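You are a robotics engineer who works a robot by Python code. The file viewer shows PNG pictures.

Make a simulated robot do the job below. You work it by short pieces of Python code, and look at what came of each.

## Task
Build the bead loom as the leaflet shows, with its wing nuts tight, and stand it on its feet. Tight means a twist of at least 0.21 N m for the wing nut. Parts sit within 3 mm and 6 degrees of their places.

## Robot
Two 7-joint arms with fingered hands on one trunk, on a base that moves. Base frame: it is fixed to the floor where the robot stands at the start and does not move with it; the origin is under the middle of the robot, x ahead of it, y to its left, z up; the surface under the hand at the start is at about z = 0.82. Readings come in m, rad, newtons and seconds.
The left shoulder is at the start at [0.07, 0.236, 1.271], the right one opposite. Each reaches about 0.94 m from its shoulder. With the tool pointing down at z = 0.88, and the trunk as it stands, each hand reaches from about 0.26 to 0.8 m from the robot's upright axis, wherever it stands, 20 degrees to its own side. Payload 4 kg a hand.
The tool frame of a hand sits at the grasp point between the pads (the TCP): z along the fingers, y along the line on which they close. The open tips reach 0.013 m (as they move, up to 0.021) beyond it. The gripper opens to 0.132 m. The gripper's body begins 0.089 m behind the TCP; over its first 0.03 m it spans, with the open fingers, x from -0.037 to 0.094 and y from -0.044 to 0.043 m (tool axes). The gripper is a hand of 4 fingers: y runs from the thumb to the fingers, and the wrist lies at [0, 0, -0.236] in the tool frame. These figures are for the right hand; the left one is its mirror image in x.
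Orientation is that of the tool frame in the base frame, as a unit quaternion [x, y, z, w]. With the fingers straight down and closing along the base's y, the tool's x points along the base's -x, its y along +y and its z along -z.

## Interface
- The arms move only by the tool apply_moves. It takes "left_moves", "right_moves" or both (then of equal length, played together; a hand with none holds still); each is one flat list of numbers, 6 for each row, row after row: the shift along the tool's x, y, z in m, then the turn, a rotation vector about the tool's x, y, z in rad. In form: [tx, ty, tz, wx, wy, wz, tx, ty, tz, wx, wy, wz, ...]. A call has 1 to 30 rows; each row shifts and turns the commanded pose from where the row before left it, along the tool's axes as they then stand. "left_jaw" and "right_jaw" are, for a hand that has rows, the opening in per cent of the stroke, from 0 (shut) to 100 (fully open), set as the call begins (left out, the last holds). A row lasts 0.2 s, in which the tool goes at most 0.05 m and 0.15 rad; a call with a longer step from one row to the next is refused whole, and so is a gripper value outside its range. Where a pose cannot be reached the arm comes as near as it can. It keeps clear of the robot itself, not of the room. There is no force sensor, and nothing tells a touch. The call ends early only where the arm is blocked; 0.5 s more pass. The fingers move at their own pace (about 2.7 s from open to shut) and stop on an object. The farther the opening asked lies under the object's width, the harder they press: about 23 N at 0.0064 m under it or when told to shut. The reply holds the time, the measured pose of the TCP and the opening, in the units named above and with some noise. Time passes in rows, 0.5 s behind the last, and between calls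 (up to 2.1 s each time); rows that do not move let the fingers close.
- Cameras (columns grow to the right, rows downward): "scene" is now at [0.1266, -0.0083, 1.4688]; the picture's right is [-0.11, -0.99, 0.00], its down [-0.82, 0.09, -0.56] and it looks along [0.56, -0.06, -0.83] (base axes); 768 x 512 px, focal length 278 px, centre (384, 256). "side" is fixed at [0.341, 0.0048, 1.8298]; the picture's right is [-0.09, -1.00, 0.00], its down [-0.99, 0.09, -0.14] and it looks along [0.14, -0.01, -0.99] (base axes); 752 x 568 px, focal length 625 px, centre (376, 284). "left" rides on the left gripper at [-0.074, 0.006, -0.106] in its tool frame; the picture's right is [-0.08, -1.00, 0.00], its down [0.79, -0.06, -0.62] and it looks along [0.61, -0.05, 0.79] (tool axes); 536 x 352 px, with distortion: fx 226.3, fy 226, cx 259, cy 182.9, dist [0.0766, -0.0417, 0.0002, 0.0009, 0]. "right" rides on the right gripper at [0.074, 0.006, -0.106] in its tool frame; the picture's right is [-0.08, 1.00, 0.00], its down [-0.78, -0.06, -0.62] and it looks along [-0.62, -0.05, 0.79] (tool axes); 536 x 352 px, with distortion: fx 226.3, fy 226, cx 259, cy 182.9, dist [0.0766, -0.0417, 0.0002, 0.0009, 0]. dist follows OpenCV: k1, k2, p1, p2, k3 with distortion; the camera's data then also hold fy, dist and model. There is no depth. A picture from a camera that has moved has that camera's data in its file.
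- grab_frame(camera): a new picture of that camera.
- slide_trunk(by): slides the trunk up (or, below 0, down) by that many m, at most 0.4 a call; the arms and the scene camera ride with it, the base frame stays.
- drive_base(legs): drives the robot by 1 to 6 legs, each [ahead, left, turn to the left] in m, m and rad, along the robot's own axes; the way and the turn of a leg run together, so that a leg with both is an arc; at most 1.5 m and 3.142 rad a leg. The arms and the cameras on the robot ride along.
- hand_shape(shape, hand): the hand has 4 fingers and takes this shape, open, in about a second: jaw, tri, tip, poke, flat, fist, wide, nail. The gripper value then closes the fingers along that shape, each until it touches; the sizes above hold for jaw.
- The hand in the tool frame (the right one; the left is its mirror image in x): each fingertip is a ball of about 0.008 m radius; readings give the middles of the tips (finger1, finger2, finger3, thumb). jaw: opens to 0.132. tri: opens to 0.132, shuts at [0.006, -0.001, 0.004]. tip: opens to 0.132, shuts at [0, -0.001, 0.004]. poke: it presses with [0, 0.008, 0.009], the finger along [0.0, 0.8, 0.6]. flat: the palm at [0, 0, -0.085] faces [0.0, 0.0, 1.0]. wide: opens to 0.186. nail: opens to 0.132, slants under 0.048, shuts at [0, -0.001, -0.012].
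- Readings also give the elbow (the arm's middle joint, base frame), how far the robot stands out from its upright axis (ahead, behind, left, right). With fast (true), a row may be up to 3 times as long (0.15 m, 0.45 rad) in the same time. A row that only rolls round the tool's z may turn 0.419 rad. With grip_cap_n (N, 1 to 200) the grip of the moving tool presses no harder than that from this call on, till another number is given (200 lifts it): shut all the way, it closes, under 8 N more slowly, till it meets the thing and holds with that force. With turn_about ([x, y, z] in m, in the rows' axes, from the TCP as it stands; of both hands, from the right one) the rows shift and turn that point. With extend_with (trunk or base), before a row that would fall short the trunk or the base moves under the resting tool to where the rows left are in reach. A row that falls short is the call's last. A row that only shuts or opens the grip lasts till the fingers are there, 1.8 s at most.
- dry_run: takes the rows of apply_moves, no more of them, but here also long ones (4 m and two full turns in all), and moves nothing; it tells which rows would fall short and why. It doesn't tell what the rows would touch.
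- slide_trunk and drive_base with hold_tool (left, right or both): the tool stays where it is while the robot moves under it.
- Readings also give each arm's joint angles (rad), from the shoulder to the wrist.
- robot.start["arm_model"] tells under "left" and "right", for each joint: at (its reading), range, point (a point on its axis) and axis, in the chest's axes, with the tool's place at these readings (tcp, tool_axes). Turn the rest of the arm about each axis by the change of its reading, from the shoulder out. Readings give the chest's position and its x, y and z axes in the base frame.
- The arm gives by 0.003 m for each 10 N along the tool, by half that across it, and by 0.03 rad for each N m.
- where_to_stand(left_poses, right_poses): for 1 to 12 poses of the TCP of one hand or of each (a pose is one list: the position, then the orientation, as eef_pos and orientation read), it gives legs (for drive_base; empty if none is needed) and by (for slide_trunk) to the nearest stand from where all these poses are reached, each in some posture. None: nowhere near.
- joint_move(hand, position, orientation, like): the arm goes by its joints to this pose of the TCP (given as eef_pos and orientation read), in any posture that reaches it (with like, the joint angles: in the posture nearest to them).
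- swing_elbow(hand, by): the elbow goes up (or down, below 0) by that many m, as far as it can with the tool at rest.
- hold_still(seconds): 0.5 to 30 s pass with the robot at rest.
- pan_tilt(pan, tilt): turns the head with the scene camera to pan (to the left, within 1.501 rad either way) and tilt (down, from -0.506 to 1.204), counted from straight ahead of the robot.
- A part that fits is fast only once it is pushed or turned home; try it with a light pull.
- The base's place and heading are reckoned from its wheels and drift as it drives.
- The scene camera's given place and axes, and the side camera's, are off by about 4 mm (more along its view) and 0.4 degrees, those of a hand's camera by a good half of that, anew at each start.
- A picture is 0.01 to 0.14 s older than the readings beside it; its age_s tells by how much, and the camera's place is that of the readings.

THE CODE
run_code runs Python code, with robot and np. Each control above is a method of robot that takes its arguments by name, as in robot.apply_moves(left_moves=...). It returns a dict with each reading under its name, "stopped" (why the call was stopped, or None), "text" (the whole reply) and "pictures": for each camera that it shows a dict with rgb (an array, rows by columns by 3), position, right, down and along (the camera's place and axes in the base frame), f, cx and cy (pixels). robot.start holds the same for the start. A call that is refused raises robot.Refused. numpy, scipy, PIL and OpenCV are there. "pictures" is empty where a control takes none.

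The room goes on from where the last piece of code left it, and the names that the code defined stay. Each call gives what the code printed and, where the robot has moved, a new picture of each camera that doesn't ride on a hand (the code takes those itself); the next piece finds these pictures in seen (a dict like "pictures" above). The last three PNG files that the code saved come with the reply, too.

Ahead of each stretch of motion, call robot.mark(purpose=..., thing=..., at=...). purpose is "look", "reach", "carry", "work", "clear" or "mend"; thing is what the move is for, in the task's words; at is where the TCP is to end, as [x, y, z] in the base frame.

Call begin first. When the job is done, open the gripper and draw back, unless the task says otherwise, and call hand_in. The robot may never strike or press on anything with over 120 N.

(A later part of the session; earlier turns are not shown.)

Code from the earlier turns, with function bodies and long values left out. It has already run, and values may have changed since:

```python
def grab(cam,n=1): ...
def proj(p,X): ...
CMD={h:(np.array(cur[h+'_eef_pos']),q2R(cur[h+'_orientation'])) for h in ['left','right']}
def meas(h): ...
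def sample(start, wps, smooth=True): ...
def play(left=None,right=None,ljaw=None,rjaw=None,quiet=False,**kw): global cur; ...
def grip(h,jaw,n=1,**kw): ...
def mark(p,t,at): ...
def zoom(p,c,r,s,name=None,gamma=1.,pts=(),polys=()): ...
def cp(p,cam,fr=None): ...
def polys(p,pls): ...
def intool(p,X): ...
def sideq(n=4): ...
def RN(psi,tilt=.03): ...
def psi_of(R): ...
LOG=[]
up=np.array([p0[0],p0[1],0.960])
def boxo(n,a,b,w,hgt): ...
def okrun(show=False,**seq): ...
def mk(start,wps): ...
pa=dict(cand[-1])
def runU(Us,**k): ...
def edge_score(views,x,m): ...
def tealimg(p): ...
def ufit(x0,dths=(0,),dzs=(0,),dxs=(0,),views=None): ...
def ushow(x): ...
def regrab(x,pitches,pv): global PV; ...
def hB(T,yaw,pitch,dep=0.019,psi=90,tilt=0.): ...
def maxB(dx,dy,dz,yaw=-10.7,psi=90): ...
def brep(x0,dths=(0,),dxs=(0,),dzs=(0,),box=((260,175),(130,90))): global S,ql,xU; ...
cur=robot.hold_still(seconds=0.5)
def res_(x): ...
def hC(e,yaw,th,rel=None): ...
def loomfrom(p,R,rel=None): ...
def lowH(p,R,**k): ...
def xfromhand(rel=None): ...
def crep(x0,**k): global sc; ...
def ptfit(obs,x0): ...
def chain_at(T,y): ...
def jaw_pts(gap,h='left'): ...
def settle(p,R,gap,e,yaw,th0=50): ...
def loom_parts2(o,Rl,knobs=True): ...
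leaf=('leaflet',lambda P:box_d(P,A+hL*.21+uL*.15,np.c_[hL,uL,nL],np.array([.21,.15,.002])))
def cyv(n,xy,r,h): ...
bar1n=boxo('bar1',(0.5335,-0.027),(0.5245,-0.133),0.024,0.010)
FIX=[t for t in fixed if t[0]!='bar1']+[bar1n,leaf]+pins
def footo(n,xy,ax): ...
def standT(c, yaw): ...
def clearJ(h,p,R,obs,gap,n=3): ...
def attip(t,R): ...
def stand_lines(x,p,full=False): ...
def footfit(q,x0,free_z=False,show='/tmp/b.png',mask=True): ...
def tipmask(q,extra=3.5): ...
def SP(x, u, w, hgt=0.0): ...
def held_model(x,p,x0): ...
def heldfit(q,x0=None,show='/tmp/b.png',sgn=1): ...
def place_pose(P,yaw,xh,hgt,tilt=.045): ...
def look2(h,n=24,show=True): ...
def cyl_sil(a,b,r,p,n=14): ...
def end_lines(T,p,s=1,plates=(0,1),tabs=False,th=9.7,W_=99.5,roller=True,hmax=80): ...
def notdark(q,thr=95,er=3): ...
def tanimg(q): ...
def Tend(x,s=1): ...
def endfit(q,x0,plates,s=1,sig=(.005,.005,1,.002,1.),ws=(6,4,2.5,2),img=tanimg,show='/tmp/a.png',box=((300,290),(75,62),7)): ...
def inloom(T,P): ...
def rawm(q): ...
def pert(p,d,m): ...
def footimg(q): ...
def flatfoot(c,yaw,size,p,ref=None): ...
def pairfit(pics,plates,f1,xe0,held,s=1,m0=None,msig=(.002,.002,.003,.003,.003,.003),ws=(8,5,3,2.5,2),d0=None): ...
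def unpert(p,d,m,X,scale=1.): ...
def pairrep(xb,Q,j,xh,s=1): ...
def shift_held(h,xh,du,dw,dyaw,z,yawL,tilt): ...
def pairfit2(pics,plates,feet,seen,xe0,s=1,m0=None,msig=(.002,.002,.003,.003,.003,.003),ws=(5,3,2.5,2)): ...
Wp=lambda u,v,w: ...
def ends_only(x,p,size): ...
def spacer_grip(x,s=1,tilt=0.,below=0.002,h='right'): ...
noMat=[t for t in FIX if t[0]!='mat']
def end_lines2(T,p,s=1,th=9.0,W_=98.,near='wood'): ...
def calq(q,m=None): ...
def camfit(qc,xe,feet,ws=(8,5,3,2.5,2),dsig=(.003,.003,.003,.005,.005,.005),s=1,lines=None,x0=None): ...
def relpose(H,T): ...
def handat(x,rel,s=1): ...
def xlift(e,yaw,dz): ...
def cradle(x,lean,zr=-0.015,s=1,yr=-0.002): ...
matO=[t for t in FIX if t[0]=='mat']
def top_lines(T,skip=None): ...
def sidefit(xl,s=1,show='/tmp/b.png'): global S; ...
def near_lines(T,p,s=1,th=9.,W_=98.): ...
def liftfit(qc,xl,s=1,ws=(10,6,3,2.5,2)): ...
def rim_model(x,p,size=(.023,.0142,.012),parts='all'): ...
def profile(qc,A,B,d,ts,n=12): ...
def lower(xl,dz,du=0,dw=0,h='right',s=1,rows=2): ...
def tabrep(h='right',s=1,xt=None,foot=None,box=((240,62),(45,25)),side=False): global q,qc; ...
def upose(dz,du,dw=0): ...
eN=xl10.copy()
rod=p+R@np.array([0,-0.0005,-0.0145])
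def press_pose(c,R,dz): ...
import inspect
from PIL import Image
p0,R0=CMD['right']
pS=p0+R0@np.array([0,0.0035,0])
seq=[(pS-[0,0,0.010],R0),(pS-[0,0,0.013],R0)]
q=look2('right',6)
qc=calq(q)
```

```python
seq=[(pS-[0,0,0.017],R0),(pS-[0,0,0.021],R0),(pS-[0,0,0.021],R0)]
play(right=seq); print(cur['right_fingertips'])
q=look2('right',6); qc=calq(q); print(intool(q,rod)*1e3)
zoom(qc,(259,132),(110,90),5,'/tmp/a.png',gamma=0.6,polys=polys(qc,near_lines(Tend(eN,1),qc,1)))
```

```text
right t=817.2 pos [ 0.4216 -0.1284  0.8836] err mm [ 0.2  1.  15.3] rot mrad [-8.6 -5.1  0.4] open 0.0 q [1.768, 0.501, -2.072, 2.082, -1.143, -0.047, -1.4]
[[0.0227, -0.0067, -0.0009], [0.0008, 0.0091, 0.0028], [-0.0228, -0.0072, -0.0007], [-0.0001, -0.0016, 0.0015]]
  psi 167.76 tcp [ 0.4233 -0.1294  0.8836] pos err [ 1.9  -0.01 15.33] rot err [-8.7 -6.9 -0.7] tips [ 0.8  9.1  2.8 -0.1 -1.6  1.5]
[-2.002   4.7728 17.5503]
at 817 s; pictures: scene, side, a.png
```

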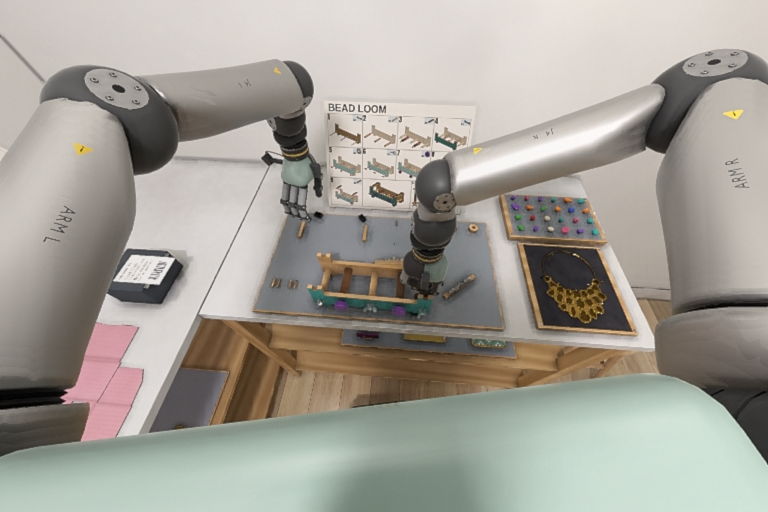

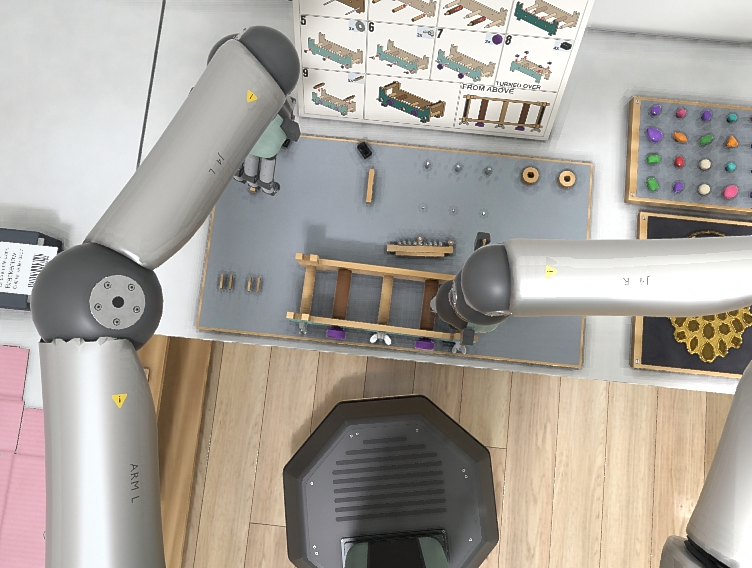

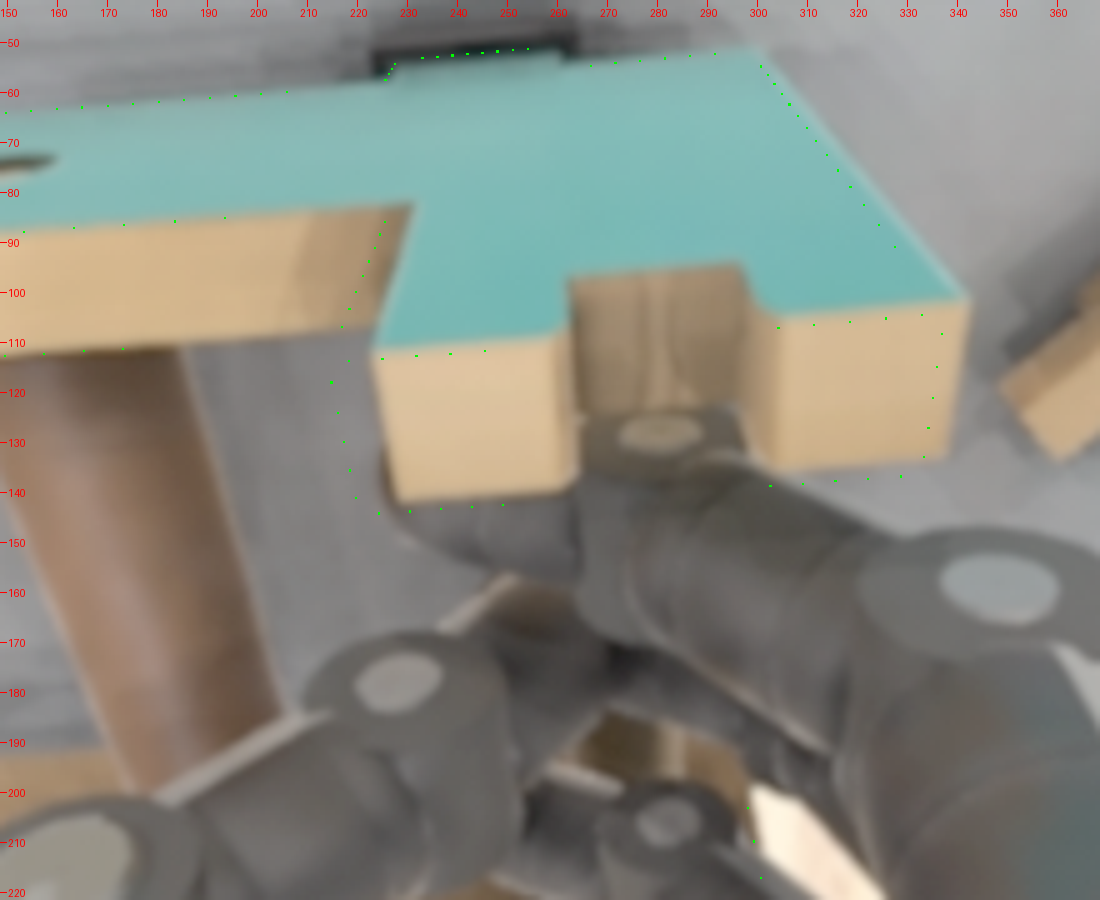

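```python
print(eN)
pc,Rc=cradle(eN,11,-0.011,1); print(pc,psi_of(Rc))
obs=loom_parts2(*Tend(eN,1))+[matO] if isinstance(matO,tuple) else None
print([o[0] for o in obs])
up=(pS+[0,0,0.002],R0)
pa=pc-Rc[:,2]*0.036
for nm,(p,R),g in [('up',up,0.022),('pa',(pa,Rc),.022),('mid',(pc-Rc[:,2]*0.018,Rc),.022),('pc',(pc,Rc),.022)]:
    print(nm,p,clearJ('right',p,R,obs,g,4))
for e in LOG[-45:]:
    r,c=e; print(round(r['t'],1),c['right'][0].round(4),round(psi_of(c['right'][1]),1),round(float(np.degrees(np.arccos(-c['right'][1][2,2]))),1),r['right_opening'])
```

```text
[  0.4216  -0.135  -12.1977   0.003    0.0098   0.0019]
[ 0.4209 -0.1348  0.8549] -192.17685855993565
Traceback (most recent call last):
  File "code423", line 4, in <module>
    print([o[0] for o in obs])
                         ^^^
TypeError: 'NoneType' object is not iterable
at 817 s; pictures: none, as the robot has not moved
```

```python
print(type(matO),type(FIX),[o[0] for o in FIX],[o[0] for o in noMat],bar1n, leaf if not callable(leaf) else 'f')
obs=loom_parts2(*Tend(eN,1))+list(matO)
print([o[0] for o in obs])
up=(pS+[0,0,0.002],R0)
pa=pc-Rc[:,2]*0.036
for nm,(p,R),g in [('up',up,0.022),('pa',(pa,Rc),.022),('mid',(pc-Rc[:,2]*0.018,Rc),.022),('pc',(pc,Rc),.022)]:
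    print(nm,p,clearJ('right',p,R,obs,g,4))
for e in LOG[-45:]:
    r,c=e; print(round(r['t'],1),c['right'][0].round(4),round(psi_of(c['right'][1]),1),round(float(np.degrees(np.arccos(-c['right'][1][2,2]))),1),r['right_opening'])
```

```text
<class 'list'> <class 'list'> ['mat', 'bar2', 'rail1', 'rail2', 'rail3', 'rail4', 'railL', 'railR', 'bar1', 'leaflet', 'peg', 'peg', 'peg', 'pin', 'pin', 'pin', 'tiny', 'tiny', 'tiny', 'ring', 'ring'] ['bar2', 'rail1', 'rail2', 'rail3', 'rail4', 'railL', 'railR', 'bar1', 'leaflet', 'peg', 'peg', 'peg', 'pin', 'pin', 'pin', 'tiny', 'tiny', 'tiny', 'ring', 'ring'] ('bar1', <function boxo.<locals>.<lambda> at 0x7f113d64e340>) ('leaflet', <function <lambda> at 0x7f113e1e5d00>)
['wood', 'wood post', 'wood tab', 'wood post', 'wood tab', 'teal', 'teal post', 'teal tab', 'teal post', 'teal tab', 'spacer0', 'rod0', 'nut0', 'spacer1', 'rod1', 'spacer2', 'rod2', 'nut2', 'roller', 'pin', 'roller', 'pin', 'wing', 'hub', 'mat']
up [ 0.4214 -0.1294  0.8913] [(7.1, 'teal', 'f3.0'), (7.1, 'teal post', 'f3.0'), (8.1, 'spacer2', 'f1.0'), (9.3, 'wood', 'f1.0')]
pa [ 0.4195 -0.1412  0.8903] [(9.5, 'teal', 'f3.0'), (10.5, 'wood', 'f1.0'), (12.0, 'spacer2', 'th.0'), (13.3, 'teal post', 'f3.0')]
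mid [ 0.4202 -0.138   0.8726] [(2.5, 'spacer2', 'th.0'), (8.7, 'teal', 'f3.0'), (9.7, 'wood', 'f1.0'), (14.4, 'roller', 'th.0')]
pc [ 0.4209 -0.1348  0.8549] [(4.1, 'roller', 'th.1'), (5.8, 'spacer2', 'th.0'), (7.6, 'mat', 'f3.0'), (8.3, 'teal', 'f3.0')]
738.2 [ 0.5174 -0.3176  0.876 ] -197.0 2.9 0.0258
742.7 [ 0.5174 -0.3176  0.876 ] -197.0 2.9 0.0258
744.2 [ 0.5145 -0.3165  0.8445] -197.5 2.6 0.0214
745.1 [ 0.5142 -0.3161  0.8431] -197.5 2.6 0.0082
746.5 [ 0.5142 -0.3161  0.8731] -197.5 2.6 0.0095
749.7 [ 0.4674 -0.1362  0.857 ] 78.7 2.6 0.0095
750.9 [ 0.4673 -0.1367  0.8462] 78.1 1.0 0.0095
751.4 [ 0.4673 -0.1367  0.8452] 78.1 1.0 0.0095
751.9 [ 0.4673 -0.1367  0.8443] 78.1 1.0 0.0096
753.4 [ 0.4673 -0.1367  0.8443] 78.1 1.0 0.0238
757.2 [ 0.668 -0.045  0.872] 88.0 1.1 0.0213
758.8 [ 0.6692 -0.0476  0.846 ] 76.8 1.1 0.0213
760.3 [ 0.6697 -0.048   0.8453] 76.8 1.1 0.01
764.9 [ 0.3814 -0.1172  0.852 ] 75.9 1.1 0.0101
766.0 [ 0.3832 -0.1164  0.8456] 77.1 2.9 0.0101
766.4 [ 0.3829 -0.1157  0.8442] 76.9 3.0 0.0101
766.9 [ 0.3825 -0.1156  0.8446] 76.7 3.0 0.0101
768.0 [ 0.3825 -0.1156  0.8446] 76.7 3.0 0.0233
769.1 [ 0.386  -0.1164  0.8452] 76.7 3.0 0.022
769.9 [ 0.3865 -0.1175  0.8452] 76.7 3.0 0.0219
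771.2 [ 0.3846 -0.1262  0.8452] 76.7 3.0 0.0224
772.3 [ 0.3789 -0.1205  0.8452] 76.7 3.0 0.0213
776.8 [ 0.4441 -0.0324  0.8905] -193.7 0.6 0.0255
778.2 [ 0.4397 -0.0334  0.8655] -193.7 0.6 0.0242
779.1 [ 0.4395 -0.0343  0.8669] -193.7 0.6 0.0064
784.4 [ 0.4273 -0.1031  0.8852] -192.7 4.9 0.0009
785.8 [ 0.4405 -0.0408  0.9039] -193.7 10.8 0.0009
791.6 [ 0.4414 -0.037   0.8833] -193.7 10.8 0.022
793.4 [ 0.4408 -0.031   0.8516] -193.7 10.8 0.022
796.0 [ 0.4408 -0.031   0.8516] -193.7 10.8 0.0
799.0 [ 0.429  -0.0967  0.8696] -192.8 6.5 0.0
800.9 [ 0.4205 -0.1355  0.8682] -193.7 6.8 0.0
801.6 [ 0.4205 -0.1357  0.8653] -193.7 7.5 0.0
802.7 [ 0.4203 -0.1364  0.8603] -193.7 8.7 0.0
803.6 [ 0.4202 -0.1352  0.865 ] -193.7 7.6 0.0
804.8 [ 0.4202 -0.1352  0.861 ] -193.7 8.5 0.0
806.3 [ 0.4203 -0.1344  0.857 ] -193.7 9.5 0.0
809.0 [ 0.421  -0.1313  0.856 ] -193.7 9.7 0.0
809.8 [ 0.421  -0.1317  0.8518] -193.7 10.8 0.0
811.1 [ 0.421  -0.1317  0.8524] -193.7 10.8 0.0211
code424:9: RuntimeWarning: invalid value encountered in arccos
  r,c=e; print(round(r['t'],1),c['right'][0].round(4),round(psi_of(c['right'][1]),1),round(float(np.degrees(np.arccos(-c['right'][1][2,2]))),1),r['right_opening'])
813.4 [ 0.4221 -0.126   0.8953] -192.2 nan 0.0226
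814.5 [ 0.4221 -0.126   0.8893] -192.2 0.0 0.0
815.6 [ 0.4214 -0.1294  0.8823] -192.2 0.0 0.0
816.3 [ 0.4214 -0.1294  0.8763] -192.2 0.0 0.0
817.2 [ 0.4214 -0.1294  0.8683] -192.2 0.0 0.0
at 817 s; pictures: none, as the robot has not moved
```

```python
seq=[(pS-[0,0,0.023],R0),(pS-[0,0,0.023],R0),(pS-[0,0,0.012],R0),(pS-[0,0,0.002],R0),(pS+[0,0,0.004],R0)]
play(right=seq,grip_cap_n=3); print(cur['right_fingertips'])
q=look2('right',8); qc=calq(q); print(intool(q,rod)*1e3)
zoom(qc,(259,132),(110,90),5,'/tmp/a.png',gamma=0.6,polys=polys(qc,near_lines(Tend(eN,1),qc,1)))
```

```text
right t=818.8 pos [ 0.4199 -0.1293  0.8927] err mm [-1.5  0.1 -0.6] rot mrad [0.  0.  0.4] open 0.0 q [1.787, 0.52, -2.056, 2.11, -1.154, -0.031, -1.389]
[[0.0232, 0.0027, 0.0042], [-0.0004, 0.0066, 0.0056], [-0.0225, 0.0024, 0.0051], [0.0, -0.0063, 0.0038]]
  psi 167.9 tcp [ 0.4224 -0.1301  0.8922] pos err [ 1.   -0.67 -1.09] rot err [-1.1 -0.9  1.7] tips [-0.4  6.6  5.6  0.  -6.3  3.8]
[-1.1573  4.0326 26.1095]
at 819 s; pictures: scene, side, a.png
```

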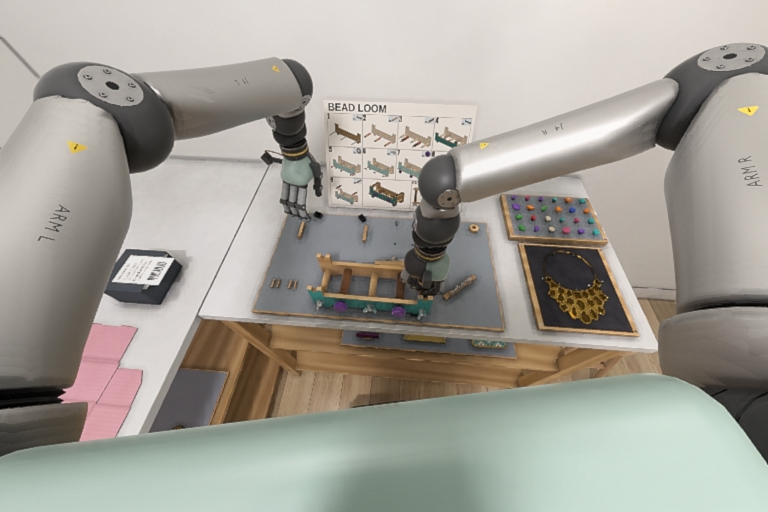

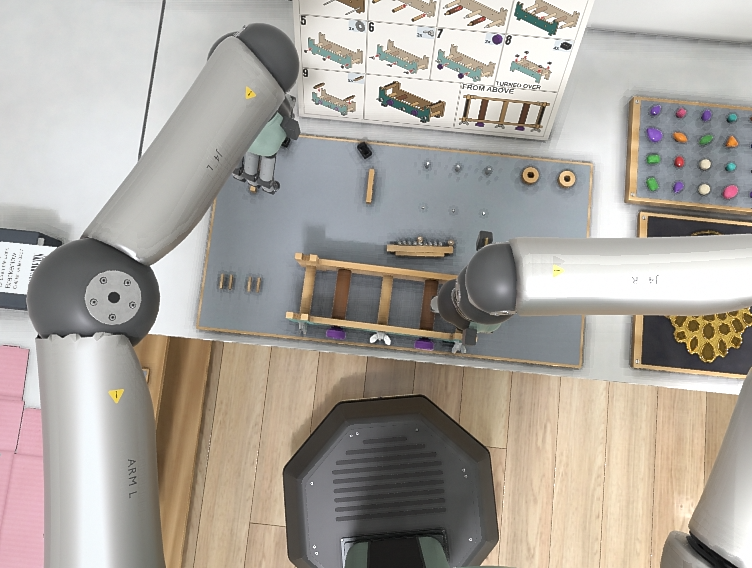

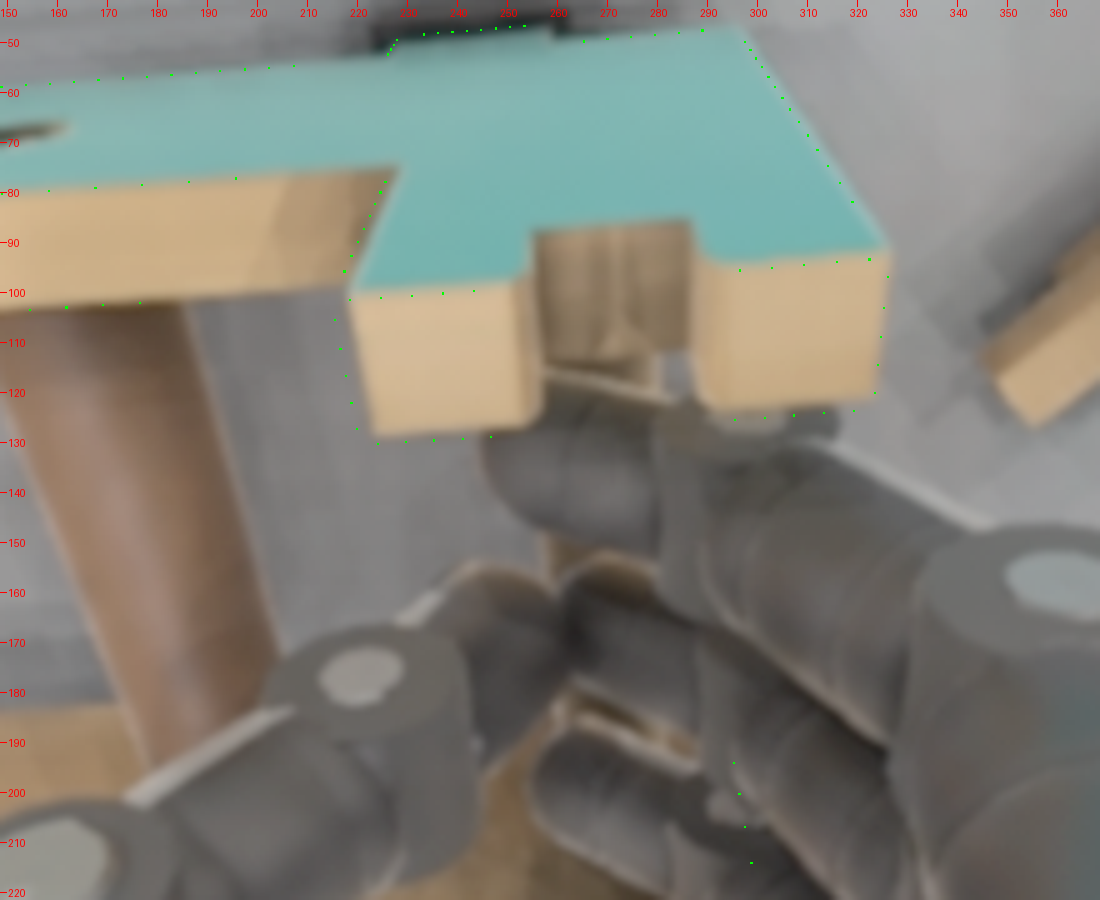

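```python
eN2=eN.copy(); eN2[:2]+=[-0.0005,-0.0003]
pc,Rc=cradle(eN2,11,-0.011,1); pc[2]=0.853
pa=pc-Rc[:,2]*0.037
seq=sample(CMD['right'],[(pa,Rc,.02,.07),(pc-Rc[:,2]*0.024,None,.013),(pc,None,.009)],False)
print([clearJ('right',p,R,obs,.022,1) for p,R in seq])
assert okrun(right=seq)
mark('reach','loom end spacer, for the light pull on the right feet',pc)
play(right=seq,rjaw=0.022,grip_cap_n=3); print(cur['right_fingertips'])
q=look2('right',6); qc=calq(q); print(intool(q,rod)*1e3)
zoom(qc,(259,152),(130,100),4,'/tmp/a.png',gamma=0.6,polys=polys(qc,near_lines(Tend(eN,1),qc,1)))
```

```text
[[(7.7, 'teal', 'f3.0')], [(8.3, 'teal', 'f3.0')], [(9.3, 'teal', 'f3.0')], [(3.1, 'spacer2', 'th.0')], [(1.5, 'spacer2', 'th.0')], [(3.1, 'spacer2', 'th.0')], [(3.5, 'roller', 'th.1')]]
right t=820.6 pos [ 0.42   -0.1345  0.852 ] err mm [-0.4  0.6 -1. ] rot mrad [-1.  -1.   3.5] open 0.023 q [1.669, 0.705, -2.089, 2.128, -0.955, -0.175, -1.599]
[[0.0229, 0.0188, 0.0053], [0.0, 0.019, 0.0053], [-0.0222, 0.0196, 0.0047], [0.0002, -0.0198, 0.0031]]
  psi 168.09 tcp [ 0.4218 -0.136   0.8522] pos err [ 1.37 -0.92 -0.8 ] rot err [-0.4 -1.7  4.3] tips [  0.   19.    5.3   0.2 -19.8   3.1]
[ -1.7346  -4.3791 -13.3487]
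at 821 s; pictures: scene, side, a.png
```

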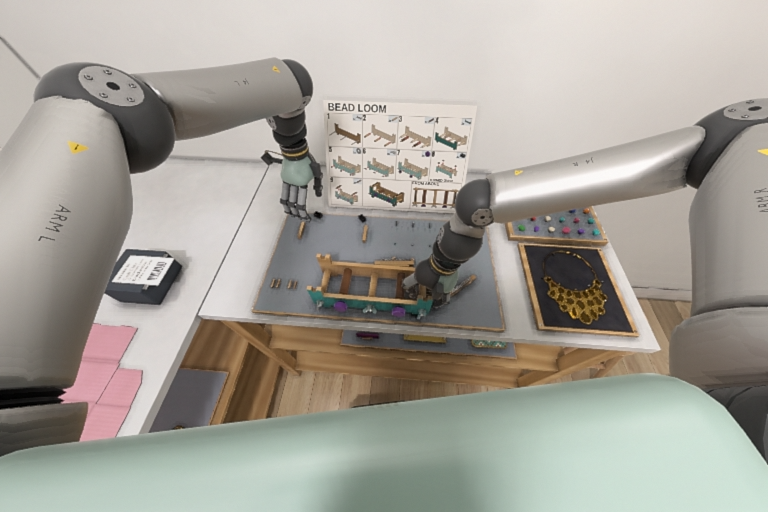

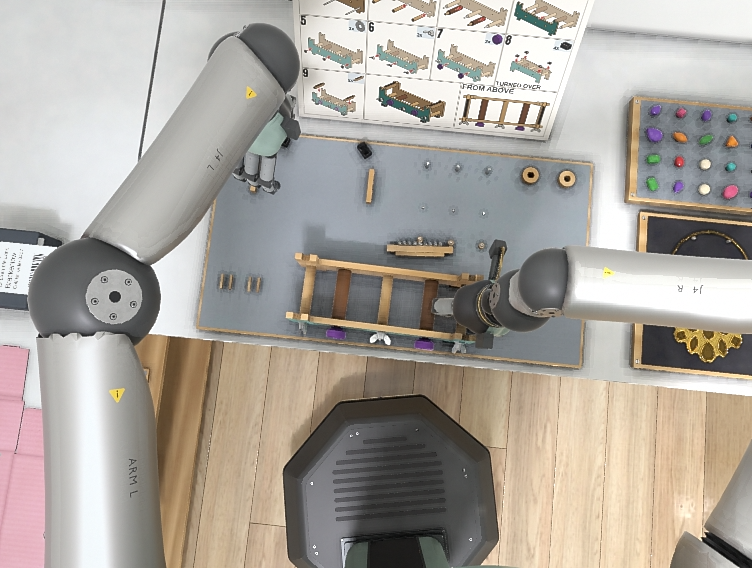

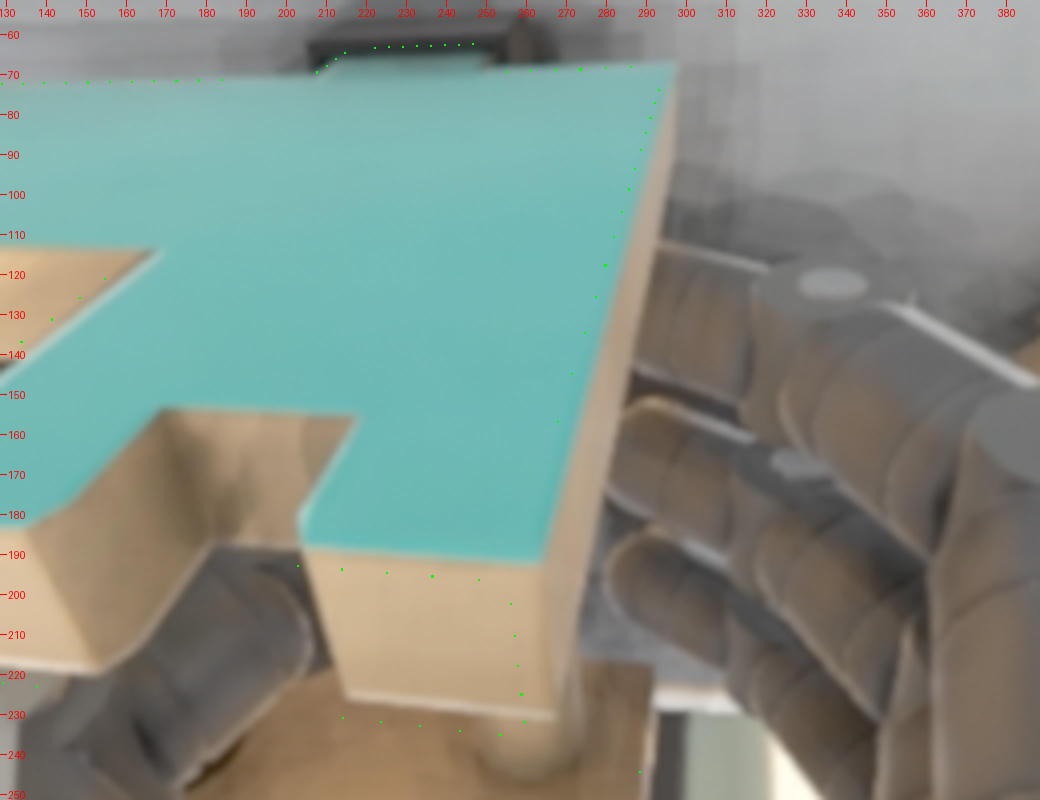

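```python
SC0=cp(grab('scene',12),'scene'); qL0=look2('left',8); q0=q
mark('work','light pull on the right feet: lift the loom end',pc+[0,0,0.009])
grip('right',0.0,1,grip_cap_n=3); print(cur['right_fingertips'])
seq,xt=lower(eN2,9,rows=3)
play(right=seq); print(cur['right_fingertips'])
SC1=cp(grab('scene',12),'scene'); qL1=look2('left',8)
q=look2('right',8); qc=calq(q)
ff=Tend(eN,1)[0]+Tend(eN,1)[1]@np.array([.110,-.028,.094]); uv=proj(SC0,ff)
a=zoom(SC0,uv,(30,20),9,gamma=.6); b=zoom(SC1,uv,(30,20),9,gamma=.6)
c=zoom(q0,(235,70),(45,30),6,gamma=.6); d=zoom(q,(235,70),(45,30),6,gamma=.6)
im=Image.new('RGB',(1080,720)); im.paste(a,(0,0)); im.paste(b,(540,0)); im.paste(c,(0,360)); im.paste(d,(540,360)); im.save('/tmp/a.png')
Image.fromarray(qL1['rgb']).resize((1072,704)).save('/tmp/b.png')
```

```text
  psi 61.96 tcp [0.6752 0.1321 0.9425] pos err [ 0.23  2.12 -2.5 ] rot err [ 1.   2.7 -0.7] tips [  0.1  45.7   4.3  -0.5 -47.5   4.3]
right t=822.3 pos [ 0.4202 -0.1334  0.8516] err mm [-0.2  1.7 -1.4] rot mrad [-1.  -1.   3.5] open 0.001 q [1.669, 0.703, -2.087, 2.128, -0.956, -0.175, -1.597]
[[0.0225, 0.0062, 0.0047], [-0.0007, 0.0047, 0.0053], [-0.0227, 0.0062, 0.0047], [0.0003, -0.0102, 0.0026]]
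right t=823.3 pos [ 0.4204 -0.1333  0.8612] err mm [-0.3  0.6 -0.8] rot mrad [-0.  -2.9  1.6] open 0.0 q [1.714, 0.663, -2.096, 2.135, -0.991, -0.145, -1.538]
[[0.0232, 0.0042, 0.0047], [-0.0006, 0.0065, 0.0052], [-0.0232, 0.0072, 0.0053], [0.0003, -0.0102, 0.0026]]
  psi 61.95 tcp [0.675  0.1321 0.9424] pos err [-0.01  2.11 -2.58] rot err [ 0.8  3.  -0.8] tips [  0.1  45.7   4.3  -0.5 -47.5   4.3]
  psi 167.86 tcp [ 0.4227 -0.1346  0.8598] pos err [ 2.02 -0.64 -2.21] rot err [ 0.8 -3.3  0.2] tips [ -0.6   6.5   5.2   0.3 -10.2   2.6]
at 823 s; pictures: scene, side, a.png, b.png
```

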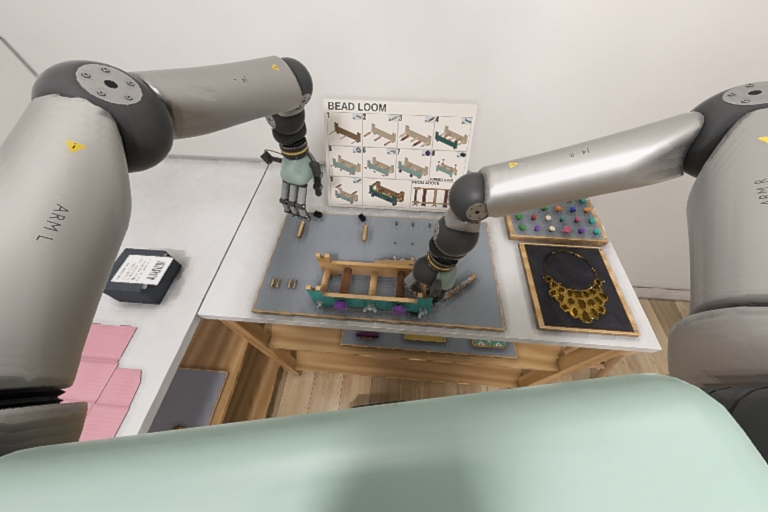

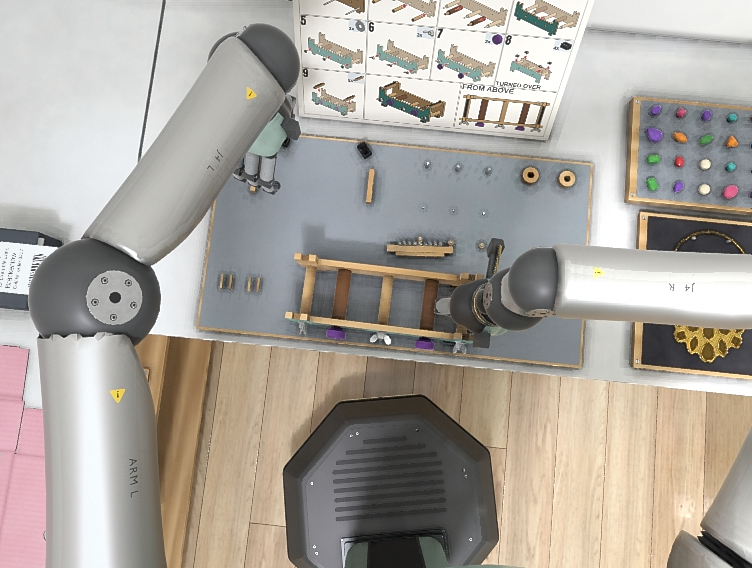

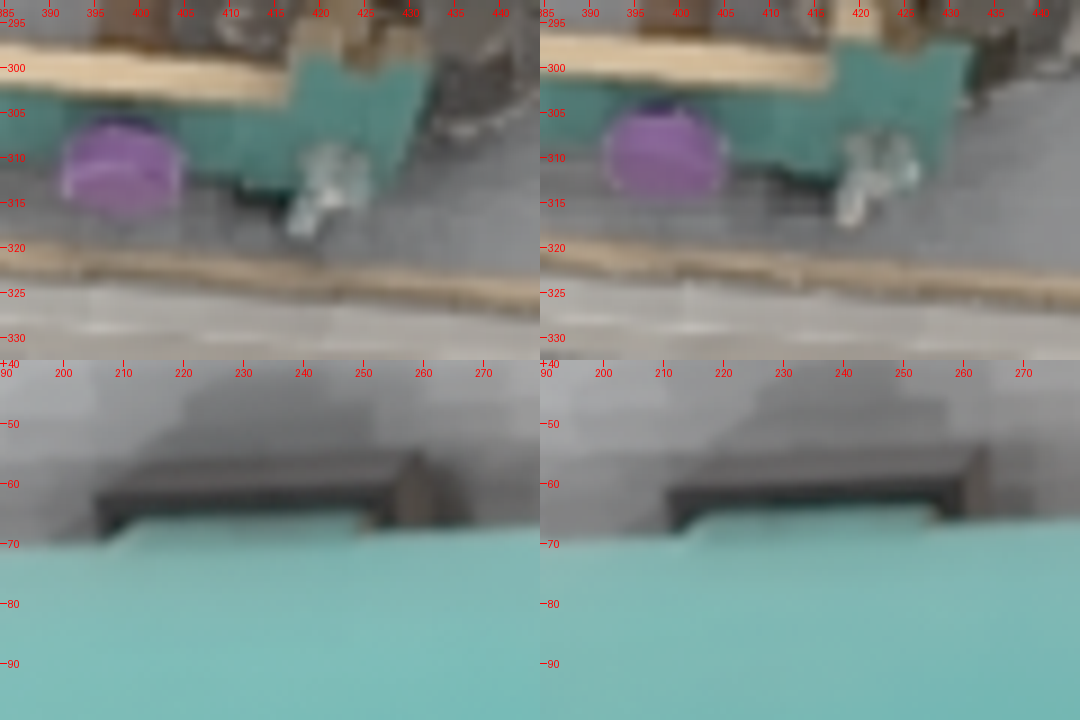

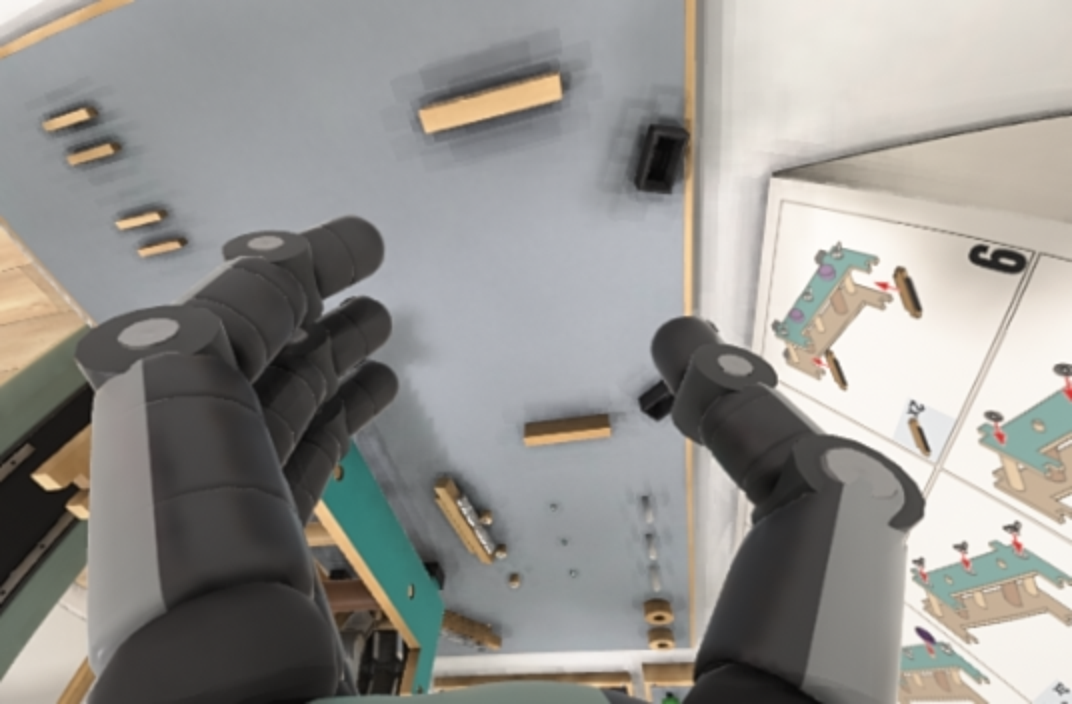

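```python
for SCx in (SC0,SC1):
    g=SCx['rgb'].astype(int)
    print(proj(SCx,ff))
    for v in range(309,325): print(v,' '.join('%3d/%3d'%(g[v,u,0],g[v,u,1]) for u in range(408,418)))
    print()
```

```text
[415.0947 312.6297]
309  35/ 69  34/ 70  38/ 74  39/ 76  37/ 74  37/ 75  37/ 75  37/ 74  38/ 72  36/ 67
310  38/ 70  38/ 71  38/ 73  37/ 72  32/ 68  33/ 68  34/ 70  37/ 73  38/ 71  38/ 64
311  42/ 67  40/ 67  40/ 68  35/ 65  31/ 63  32/ 65  35/ 69  36/ 70  37/ 68  37/ 63
312  31/ 46  28/ 44  28/ 46  24/ 45  33/ 58  32/ 60  33/ 62  34/ 64  34/ 62  32/ 57
313  31/ 37  24/ 31  22/ 30  17/ 28  41/ 56  35/ 53  33/ 54  36/ 60  33/ 56  31/ 53
314  50/ 51  38/ 40  29/ 32  12/ 16  17/ 24  14/ 23  12/ 23  12/ 25   8/ 22  16/ 33
315  54/ 55  42/ 42  35/ 35  19/ 20  14/ 16  13/ 16  12/ 15   9/ 14   4/ 10  31/ 41
316  54/ 55  47/ 47  43/ 43  35/ 35  32/ 33  30/ 31  27/ 28  16/ 17  16/ 20  49/ 57
317  61/ 61  52/ 52  48/ 48  44/ 45  47/ 48  46/ 47  43/ 44  26/ 27  33/ 37  75/ 82
318  61/ 62  54/ 55  51/ 52  57/ 58  60/ 61  60/ 62  60/ 61  45/ 47  47/ 50  88/ 94
319  64/ 64  61/ 61  56/ 57  64/ 65  65/ 66  64/ 66  64/ 65  55/ 56  46/ 48  56/ 59
320  74/ 71  73/ 70  69/ 66  66/ 64  65/ 64  65/ 64  64/ 63  57/ 56  53/ 52  48/ 48
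321  90/ 79  90/ 79  88/ 78  79/ 70  74/ 66  72/ 64  70/ 63  67/ 61  63/ 57  61/ 55
322 113/ 97 115/ 98 115/ 98 114/ 97 108/ 92 101/ 85  95/ 81  95/ 81  93/ 79  88/ 75
323 103/ 85 109/ 91 113/ 94 116/ 97 115/ 96 113/ 94 109/ 90 106/ 88 102/ 84 100/ 83
324  80/ 68  85/ 72  85/ 71  87/ 72  90/ 75  96/ 81  99/ 83 100/ 84 101/ 85 103/ 86

[415.2073 312.1428]
309  39/ 71  39/ 72  40/ 75  41/ 76  37/ 74  35/ 72  35/ 71  39/ 76  40/ 74  42/ 71
310  42/ 65  42/ 67  44/ 70  43/ 70  43/ 72  38/ 70  35/ 69  39/ 74  40/ 73  36/ 64
311  31/ 42  30/ 43  27/ 40  23/ 37  35/ 53  42/ 65  41/ 68  40/ 68  39/ 67  32/ 57
312  32/ 36  33/ 37  23/ 27  17/ 22  14/ 21  20/ 33  19/ 35  19/ 36  23/ 41  21/ 37
313  48/ 49  50/ 51  37/ 38  29/ 30  18/ 20  15/ 19  14/ 19  11/ 18  11/ 19  14/ 23
314  51/ 52  50/ 51  38/ 38  32/ 32  26/ 26  26/ 27  23/ 24  20/ 22  16/ 18  31/ 36
315  60/ 60  57/ 57  45/ 45  40/ 41  38/ 38  41/ 42  39/ 40  37/ 37  28/ 29  41/ 44
316  60/ 60  58/ 59  46/ 47  42/ 42  39/ 40  43/ 43  42/ 42  40/ 40  31/ 32  45/ 47
317  63/ 63  59/ 60  54/ 55  57/ 58  61/ 63  63/ 65  66/ 67  64/ 65  55/ 56  62/ 62
318  63/ 63  60/ 61  58/ 59  61/ 62  63/ 64  63/ 65  65/ 66  62/ 64  58/ 59  59/ 60
319  73/ 71  70/ 69  68/ 67  69/ 69  64/ 65  64/ 64  64/ 65  64/ 64  61/ 61  63/ 64
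320  81/ 74  80/ 73  77/ 71  76/ 71  74/ 71  71/ 69  72/ 70  72/ 69  68/ 65  72/ 70
321 114/ 98 110/ 95 102/ 89 102/ 90 107/ 96 101/ 91  95/ 86  87/ 77  85/ 75  82/ 73
322 125/106 121/103 118/100 115/ 98 114/ 97 112/ 95 109/ 92 109/ 93 112/ 95 113/ 96
323  83/ 68  81/ 67  91/ 76 111/ 94 117/ 99 121/102 104/ 86 106/ 88 111/ 92 113/ 95
324  82/ 74  78/ 70  80/ 70  84/ 73  91/ 78 107/ 93  87/ 73  87/ 73  90/ 76  89/ 75
at 823 s; pictures: none, as the robot has not moved
```

```python
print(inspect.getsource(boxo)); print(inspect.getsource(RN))
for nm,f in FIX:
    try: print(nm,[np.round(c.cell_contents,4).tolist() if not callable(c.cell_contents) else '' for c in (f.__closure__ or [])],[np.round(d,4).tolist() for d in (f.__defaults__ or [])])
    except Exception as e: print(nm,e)
seq=sample(CMD['right'],[(pc-[0,0,0.0005],Rc,.004)],False)
mark('carry','set the loom end down on its feet',pc)
play(right=seq)
hov=(np.array([0.436,-0.24,0.935]),RN(118.1,0))
seq2=mk(CMD['right'],[(pc-Rc[:,2]*0.04,None,.012),(pc-Rc[:,2]*0.075+[0,-0.015,0],None,.025),(hov[0],hov[1],.03)])
print([clearJ('right',p,R,obs+noMat,.024,1) for p,R in seq2]); print(okrun(right=seq2))
```

```text
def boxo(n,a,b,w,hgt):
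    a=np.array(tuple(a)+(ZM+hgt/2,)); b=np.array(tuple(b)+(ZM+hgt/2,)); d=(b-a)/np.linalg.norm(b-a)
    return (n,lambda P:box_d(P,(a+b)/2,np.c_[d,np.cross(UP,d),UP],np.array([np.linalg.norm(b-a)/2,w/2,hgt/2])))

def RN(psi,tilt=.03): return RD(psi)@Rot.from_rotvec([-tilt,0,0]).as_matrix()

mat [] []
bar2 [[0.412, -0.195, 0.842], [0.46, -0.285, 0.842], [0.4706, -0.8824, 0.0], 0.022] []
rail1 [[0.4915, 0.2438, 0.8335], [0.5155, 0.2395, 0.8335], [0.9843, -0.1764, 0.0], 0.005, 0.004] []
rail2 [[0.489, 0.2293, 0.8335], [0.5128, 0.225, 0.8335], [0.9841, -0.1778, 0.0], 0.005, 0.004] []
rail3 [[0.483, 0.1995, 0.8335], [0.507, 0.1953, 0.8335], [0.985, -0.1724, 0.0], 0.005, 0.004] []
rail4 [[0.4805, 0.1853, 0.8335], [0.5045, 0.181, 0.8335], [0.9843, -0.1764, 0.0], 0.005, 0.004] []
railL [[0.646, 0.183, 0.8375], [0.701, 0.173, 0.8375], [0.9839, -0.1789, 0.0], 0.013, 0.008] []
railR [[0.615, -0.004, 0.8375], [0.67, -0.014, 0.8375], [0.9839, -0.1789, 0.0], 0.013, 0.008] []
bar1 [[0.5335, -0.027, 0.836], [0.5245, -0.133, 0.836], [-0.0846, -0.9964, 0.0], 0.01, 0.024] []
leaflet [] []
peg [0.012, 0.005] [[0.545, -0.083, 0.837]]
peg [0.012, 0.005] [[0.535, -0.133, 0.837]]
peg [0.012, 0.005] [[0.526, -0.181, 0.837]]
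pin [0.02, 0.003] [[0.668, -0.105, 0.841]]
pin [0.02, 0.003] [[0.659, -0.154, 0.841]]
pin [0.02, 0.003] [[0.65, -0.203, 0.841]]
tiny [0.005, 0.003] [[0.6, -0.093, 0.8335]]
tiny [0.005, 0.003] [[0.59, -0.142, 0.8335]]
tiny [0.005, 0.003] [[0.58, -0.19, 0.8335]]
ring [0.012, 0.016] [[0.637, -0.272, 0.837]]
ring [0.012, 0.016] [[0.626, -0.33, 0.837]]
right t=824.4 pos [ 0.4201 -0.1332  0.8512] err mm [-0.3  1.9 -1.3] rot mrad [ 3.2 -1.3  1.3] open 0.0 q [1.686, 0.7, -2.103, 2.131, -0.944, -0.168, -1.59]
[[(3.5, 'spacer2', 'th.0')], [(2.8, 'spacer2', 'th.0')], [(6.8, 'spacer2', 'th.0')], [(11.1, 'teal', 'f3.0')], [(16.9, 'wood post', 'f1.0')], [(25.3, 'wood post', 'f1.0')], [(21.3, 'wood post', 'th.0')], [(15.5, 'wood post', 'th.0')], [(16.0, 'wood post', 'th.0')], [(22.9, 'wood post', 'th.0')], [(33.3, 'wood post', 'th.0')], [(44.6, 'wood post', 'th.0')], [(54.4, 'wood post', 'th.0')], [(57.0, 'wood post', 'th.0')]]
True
at 824 s; pictures: scene, side
```

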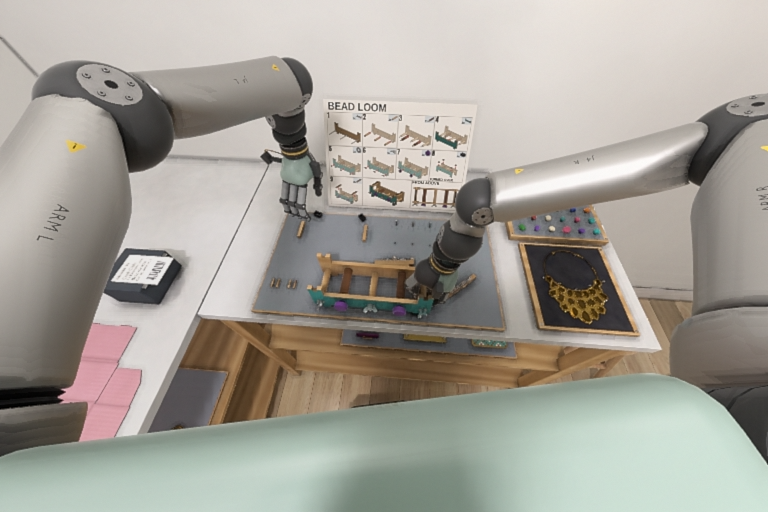

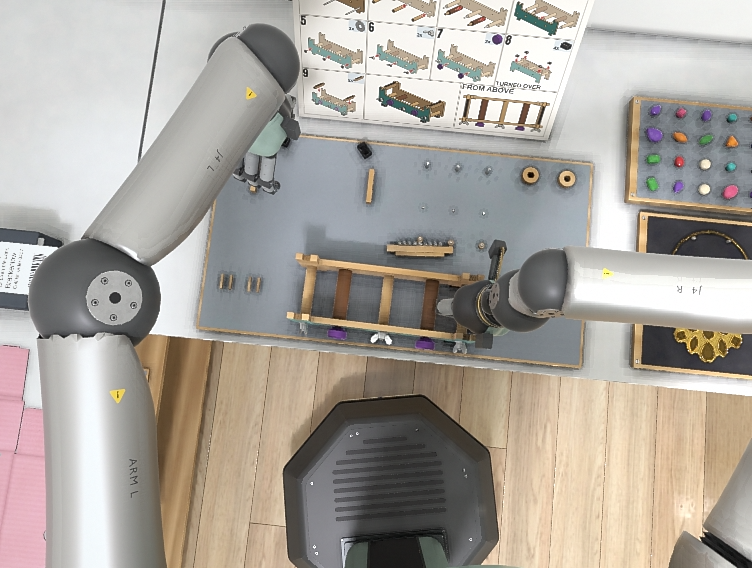

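```python
mark('clear','let go of the loom; wait above the spring bar',hov[0])
grip('right',0.024,1); print(cur['right_fingertips'])
play(right=seq2,rjaw=0.024)
q=look2('right',12); Image.fromarray(q['rgb']).resize((1072,704)).save('/tmp/a.png'); qBar2=q
S=sideq(6)
xs=sidefit(eN,1); print(xs)
```

```text
right t=825.5 pos [ 0.4203 -0.1336  0.8508] err mm [-0.1  1.5 -1.7] rot mrad [ 3.2 -1.3  1.3] open 0.0218 q [1.686, 0.702, -2.103, 2.131, -0.944, -0.166, -1.592]
[[0.0234, 0.0203, 0.0056], [-0.0003, 0.0204, 0.0048], [-0.0227, 0.0206, 0.0058], [-0.0002, -0.0215, 0.0044]]
right t=828.6 pos [ 0.4354 -0.2399  0.9352] err mm [-0.6  0.1  0.2] rot mrad [5.5 1.4 5.4] open 0.0223 q [1.89, 0.862, -2.054, 2.15, -1.257, 0.044, -0.82]
  psi 118.34 tcp [ 0.4355 -0.2413  0.9344] pos err [-0.51 -1.29 -0.6 ] rot err [3.9 4.6 4.3] tips [ -0.3  20.4   4.8  -0.2 -21.6   4.5]
efit [  0.4231  -0.1363 -11.8041] sd [ 0.14  0.15 49.68] rms px 0.23
[  0.4231  -0.1363 -11.8041]
at 829 s; pictures: scene, side, a.png, b.png
```

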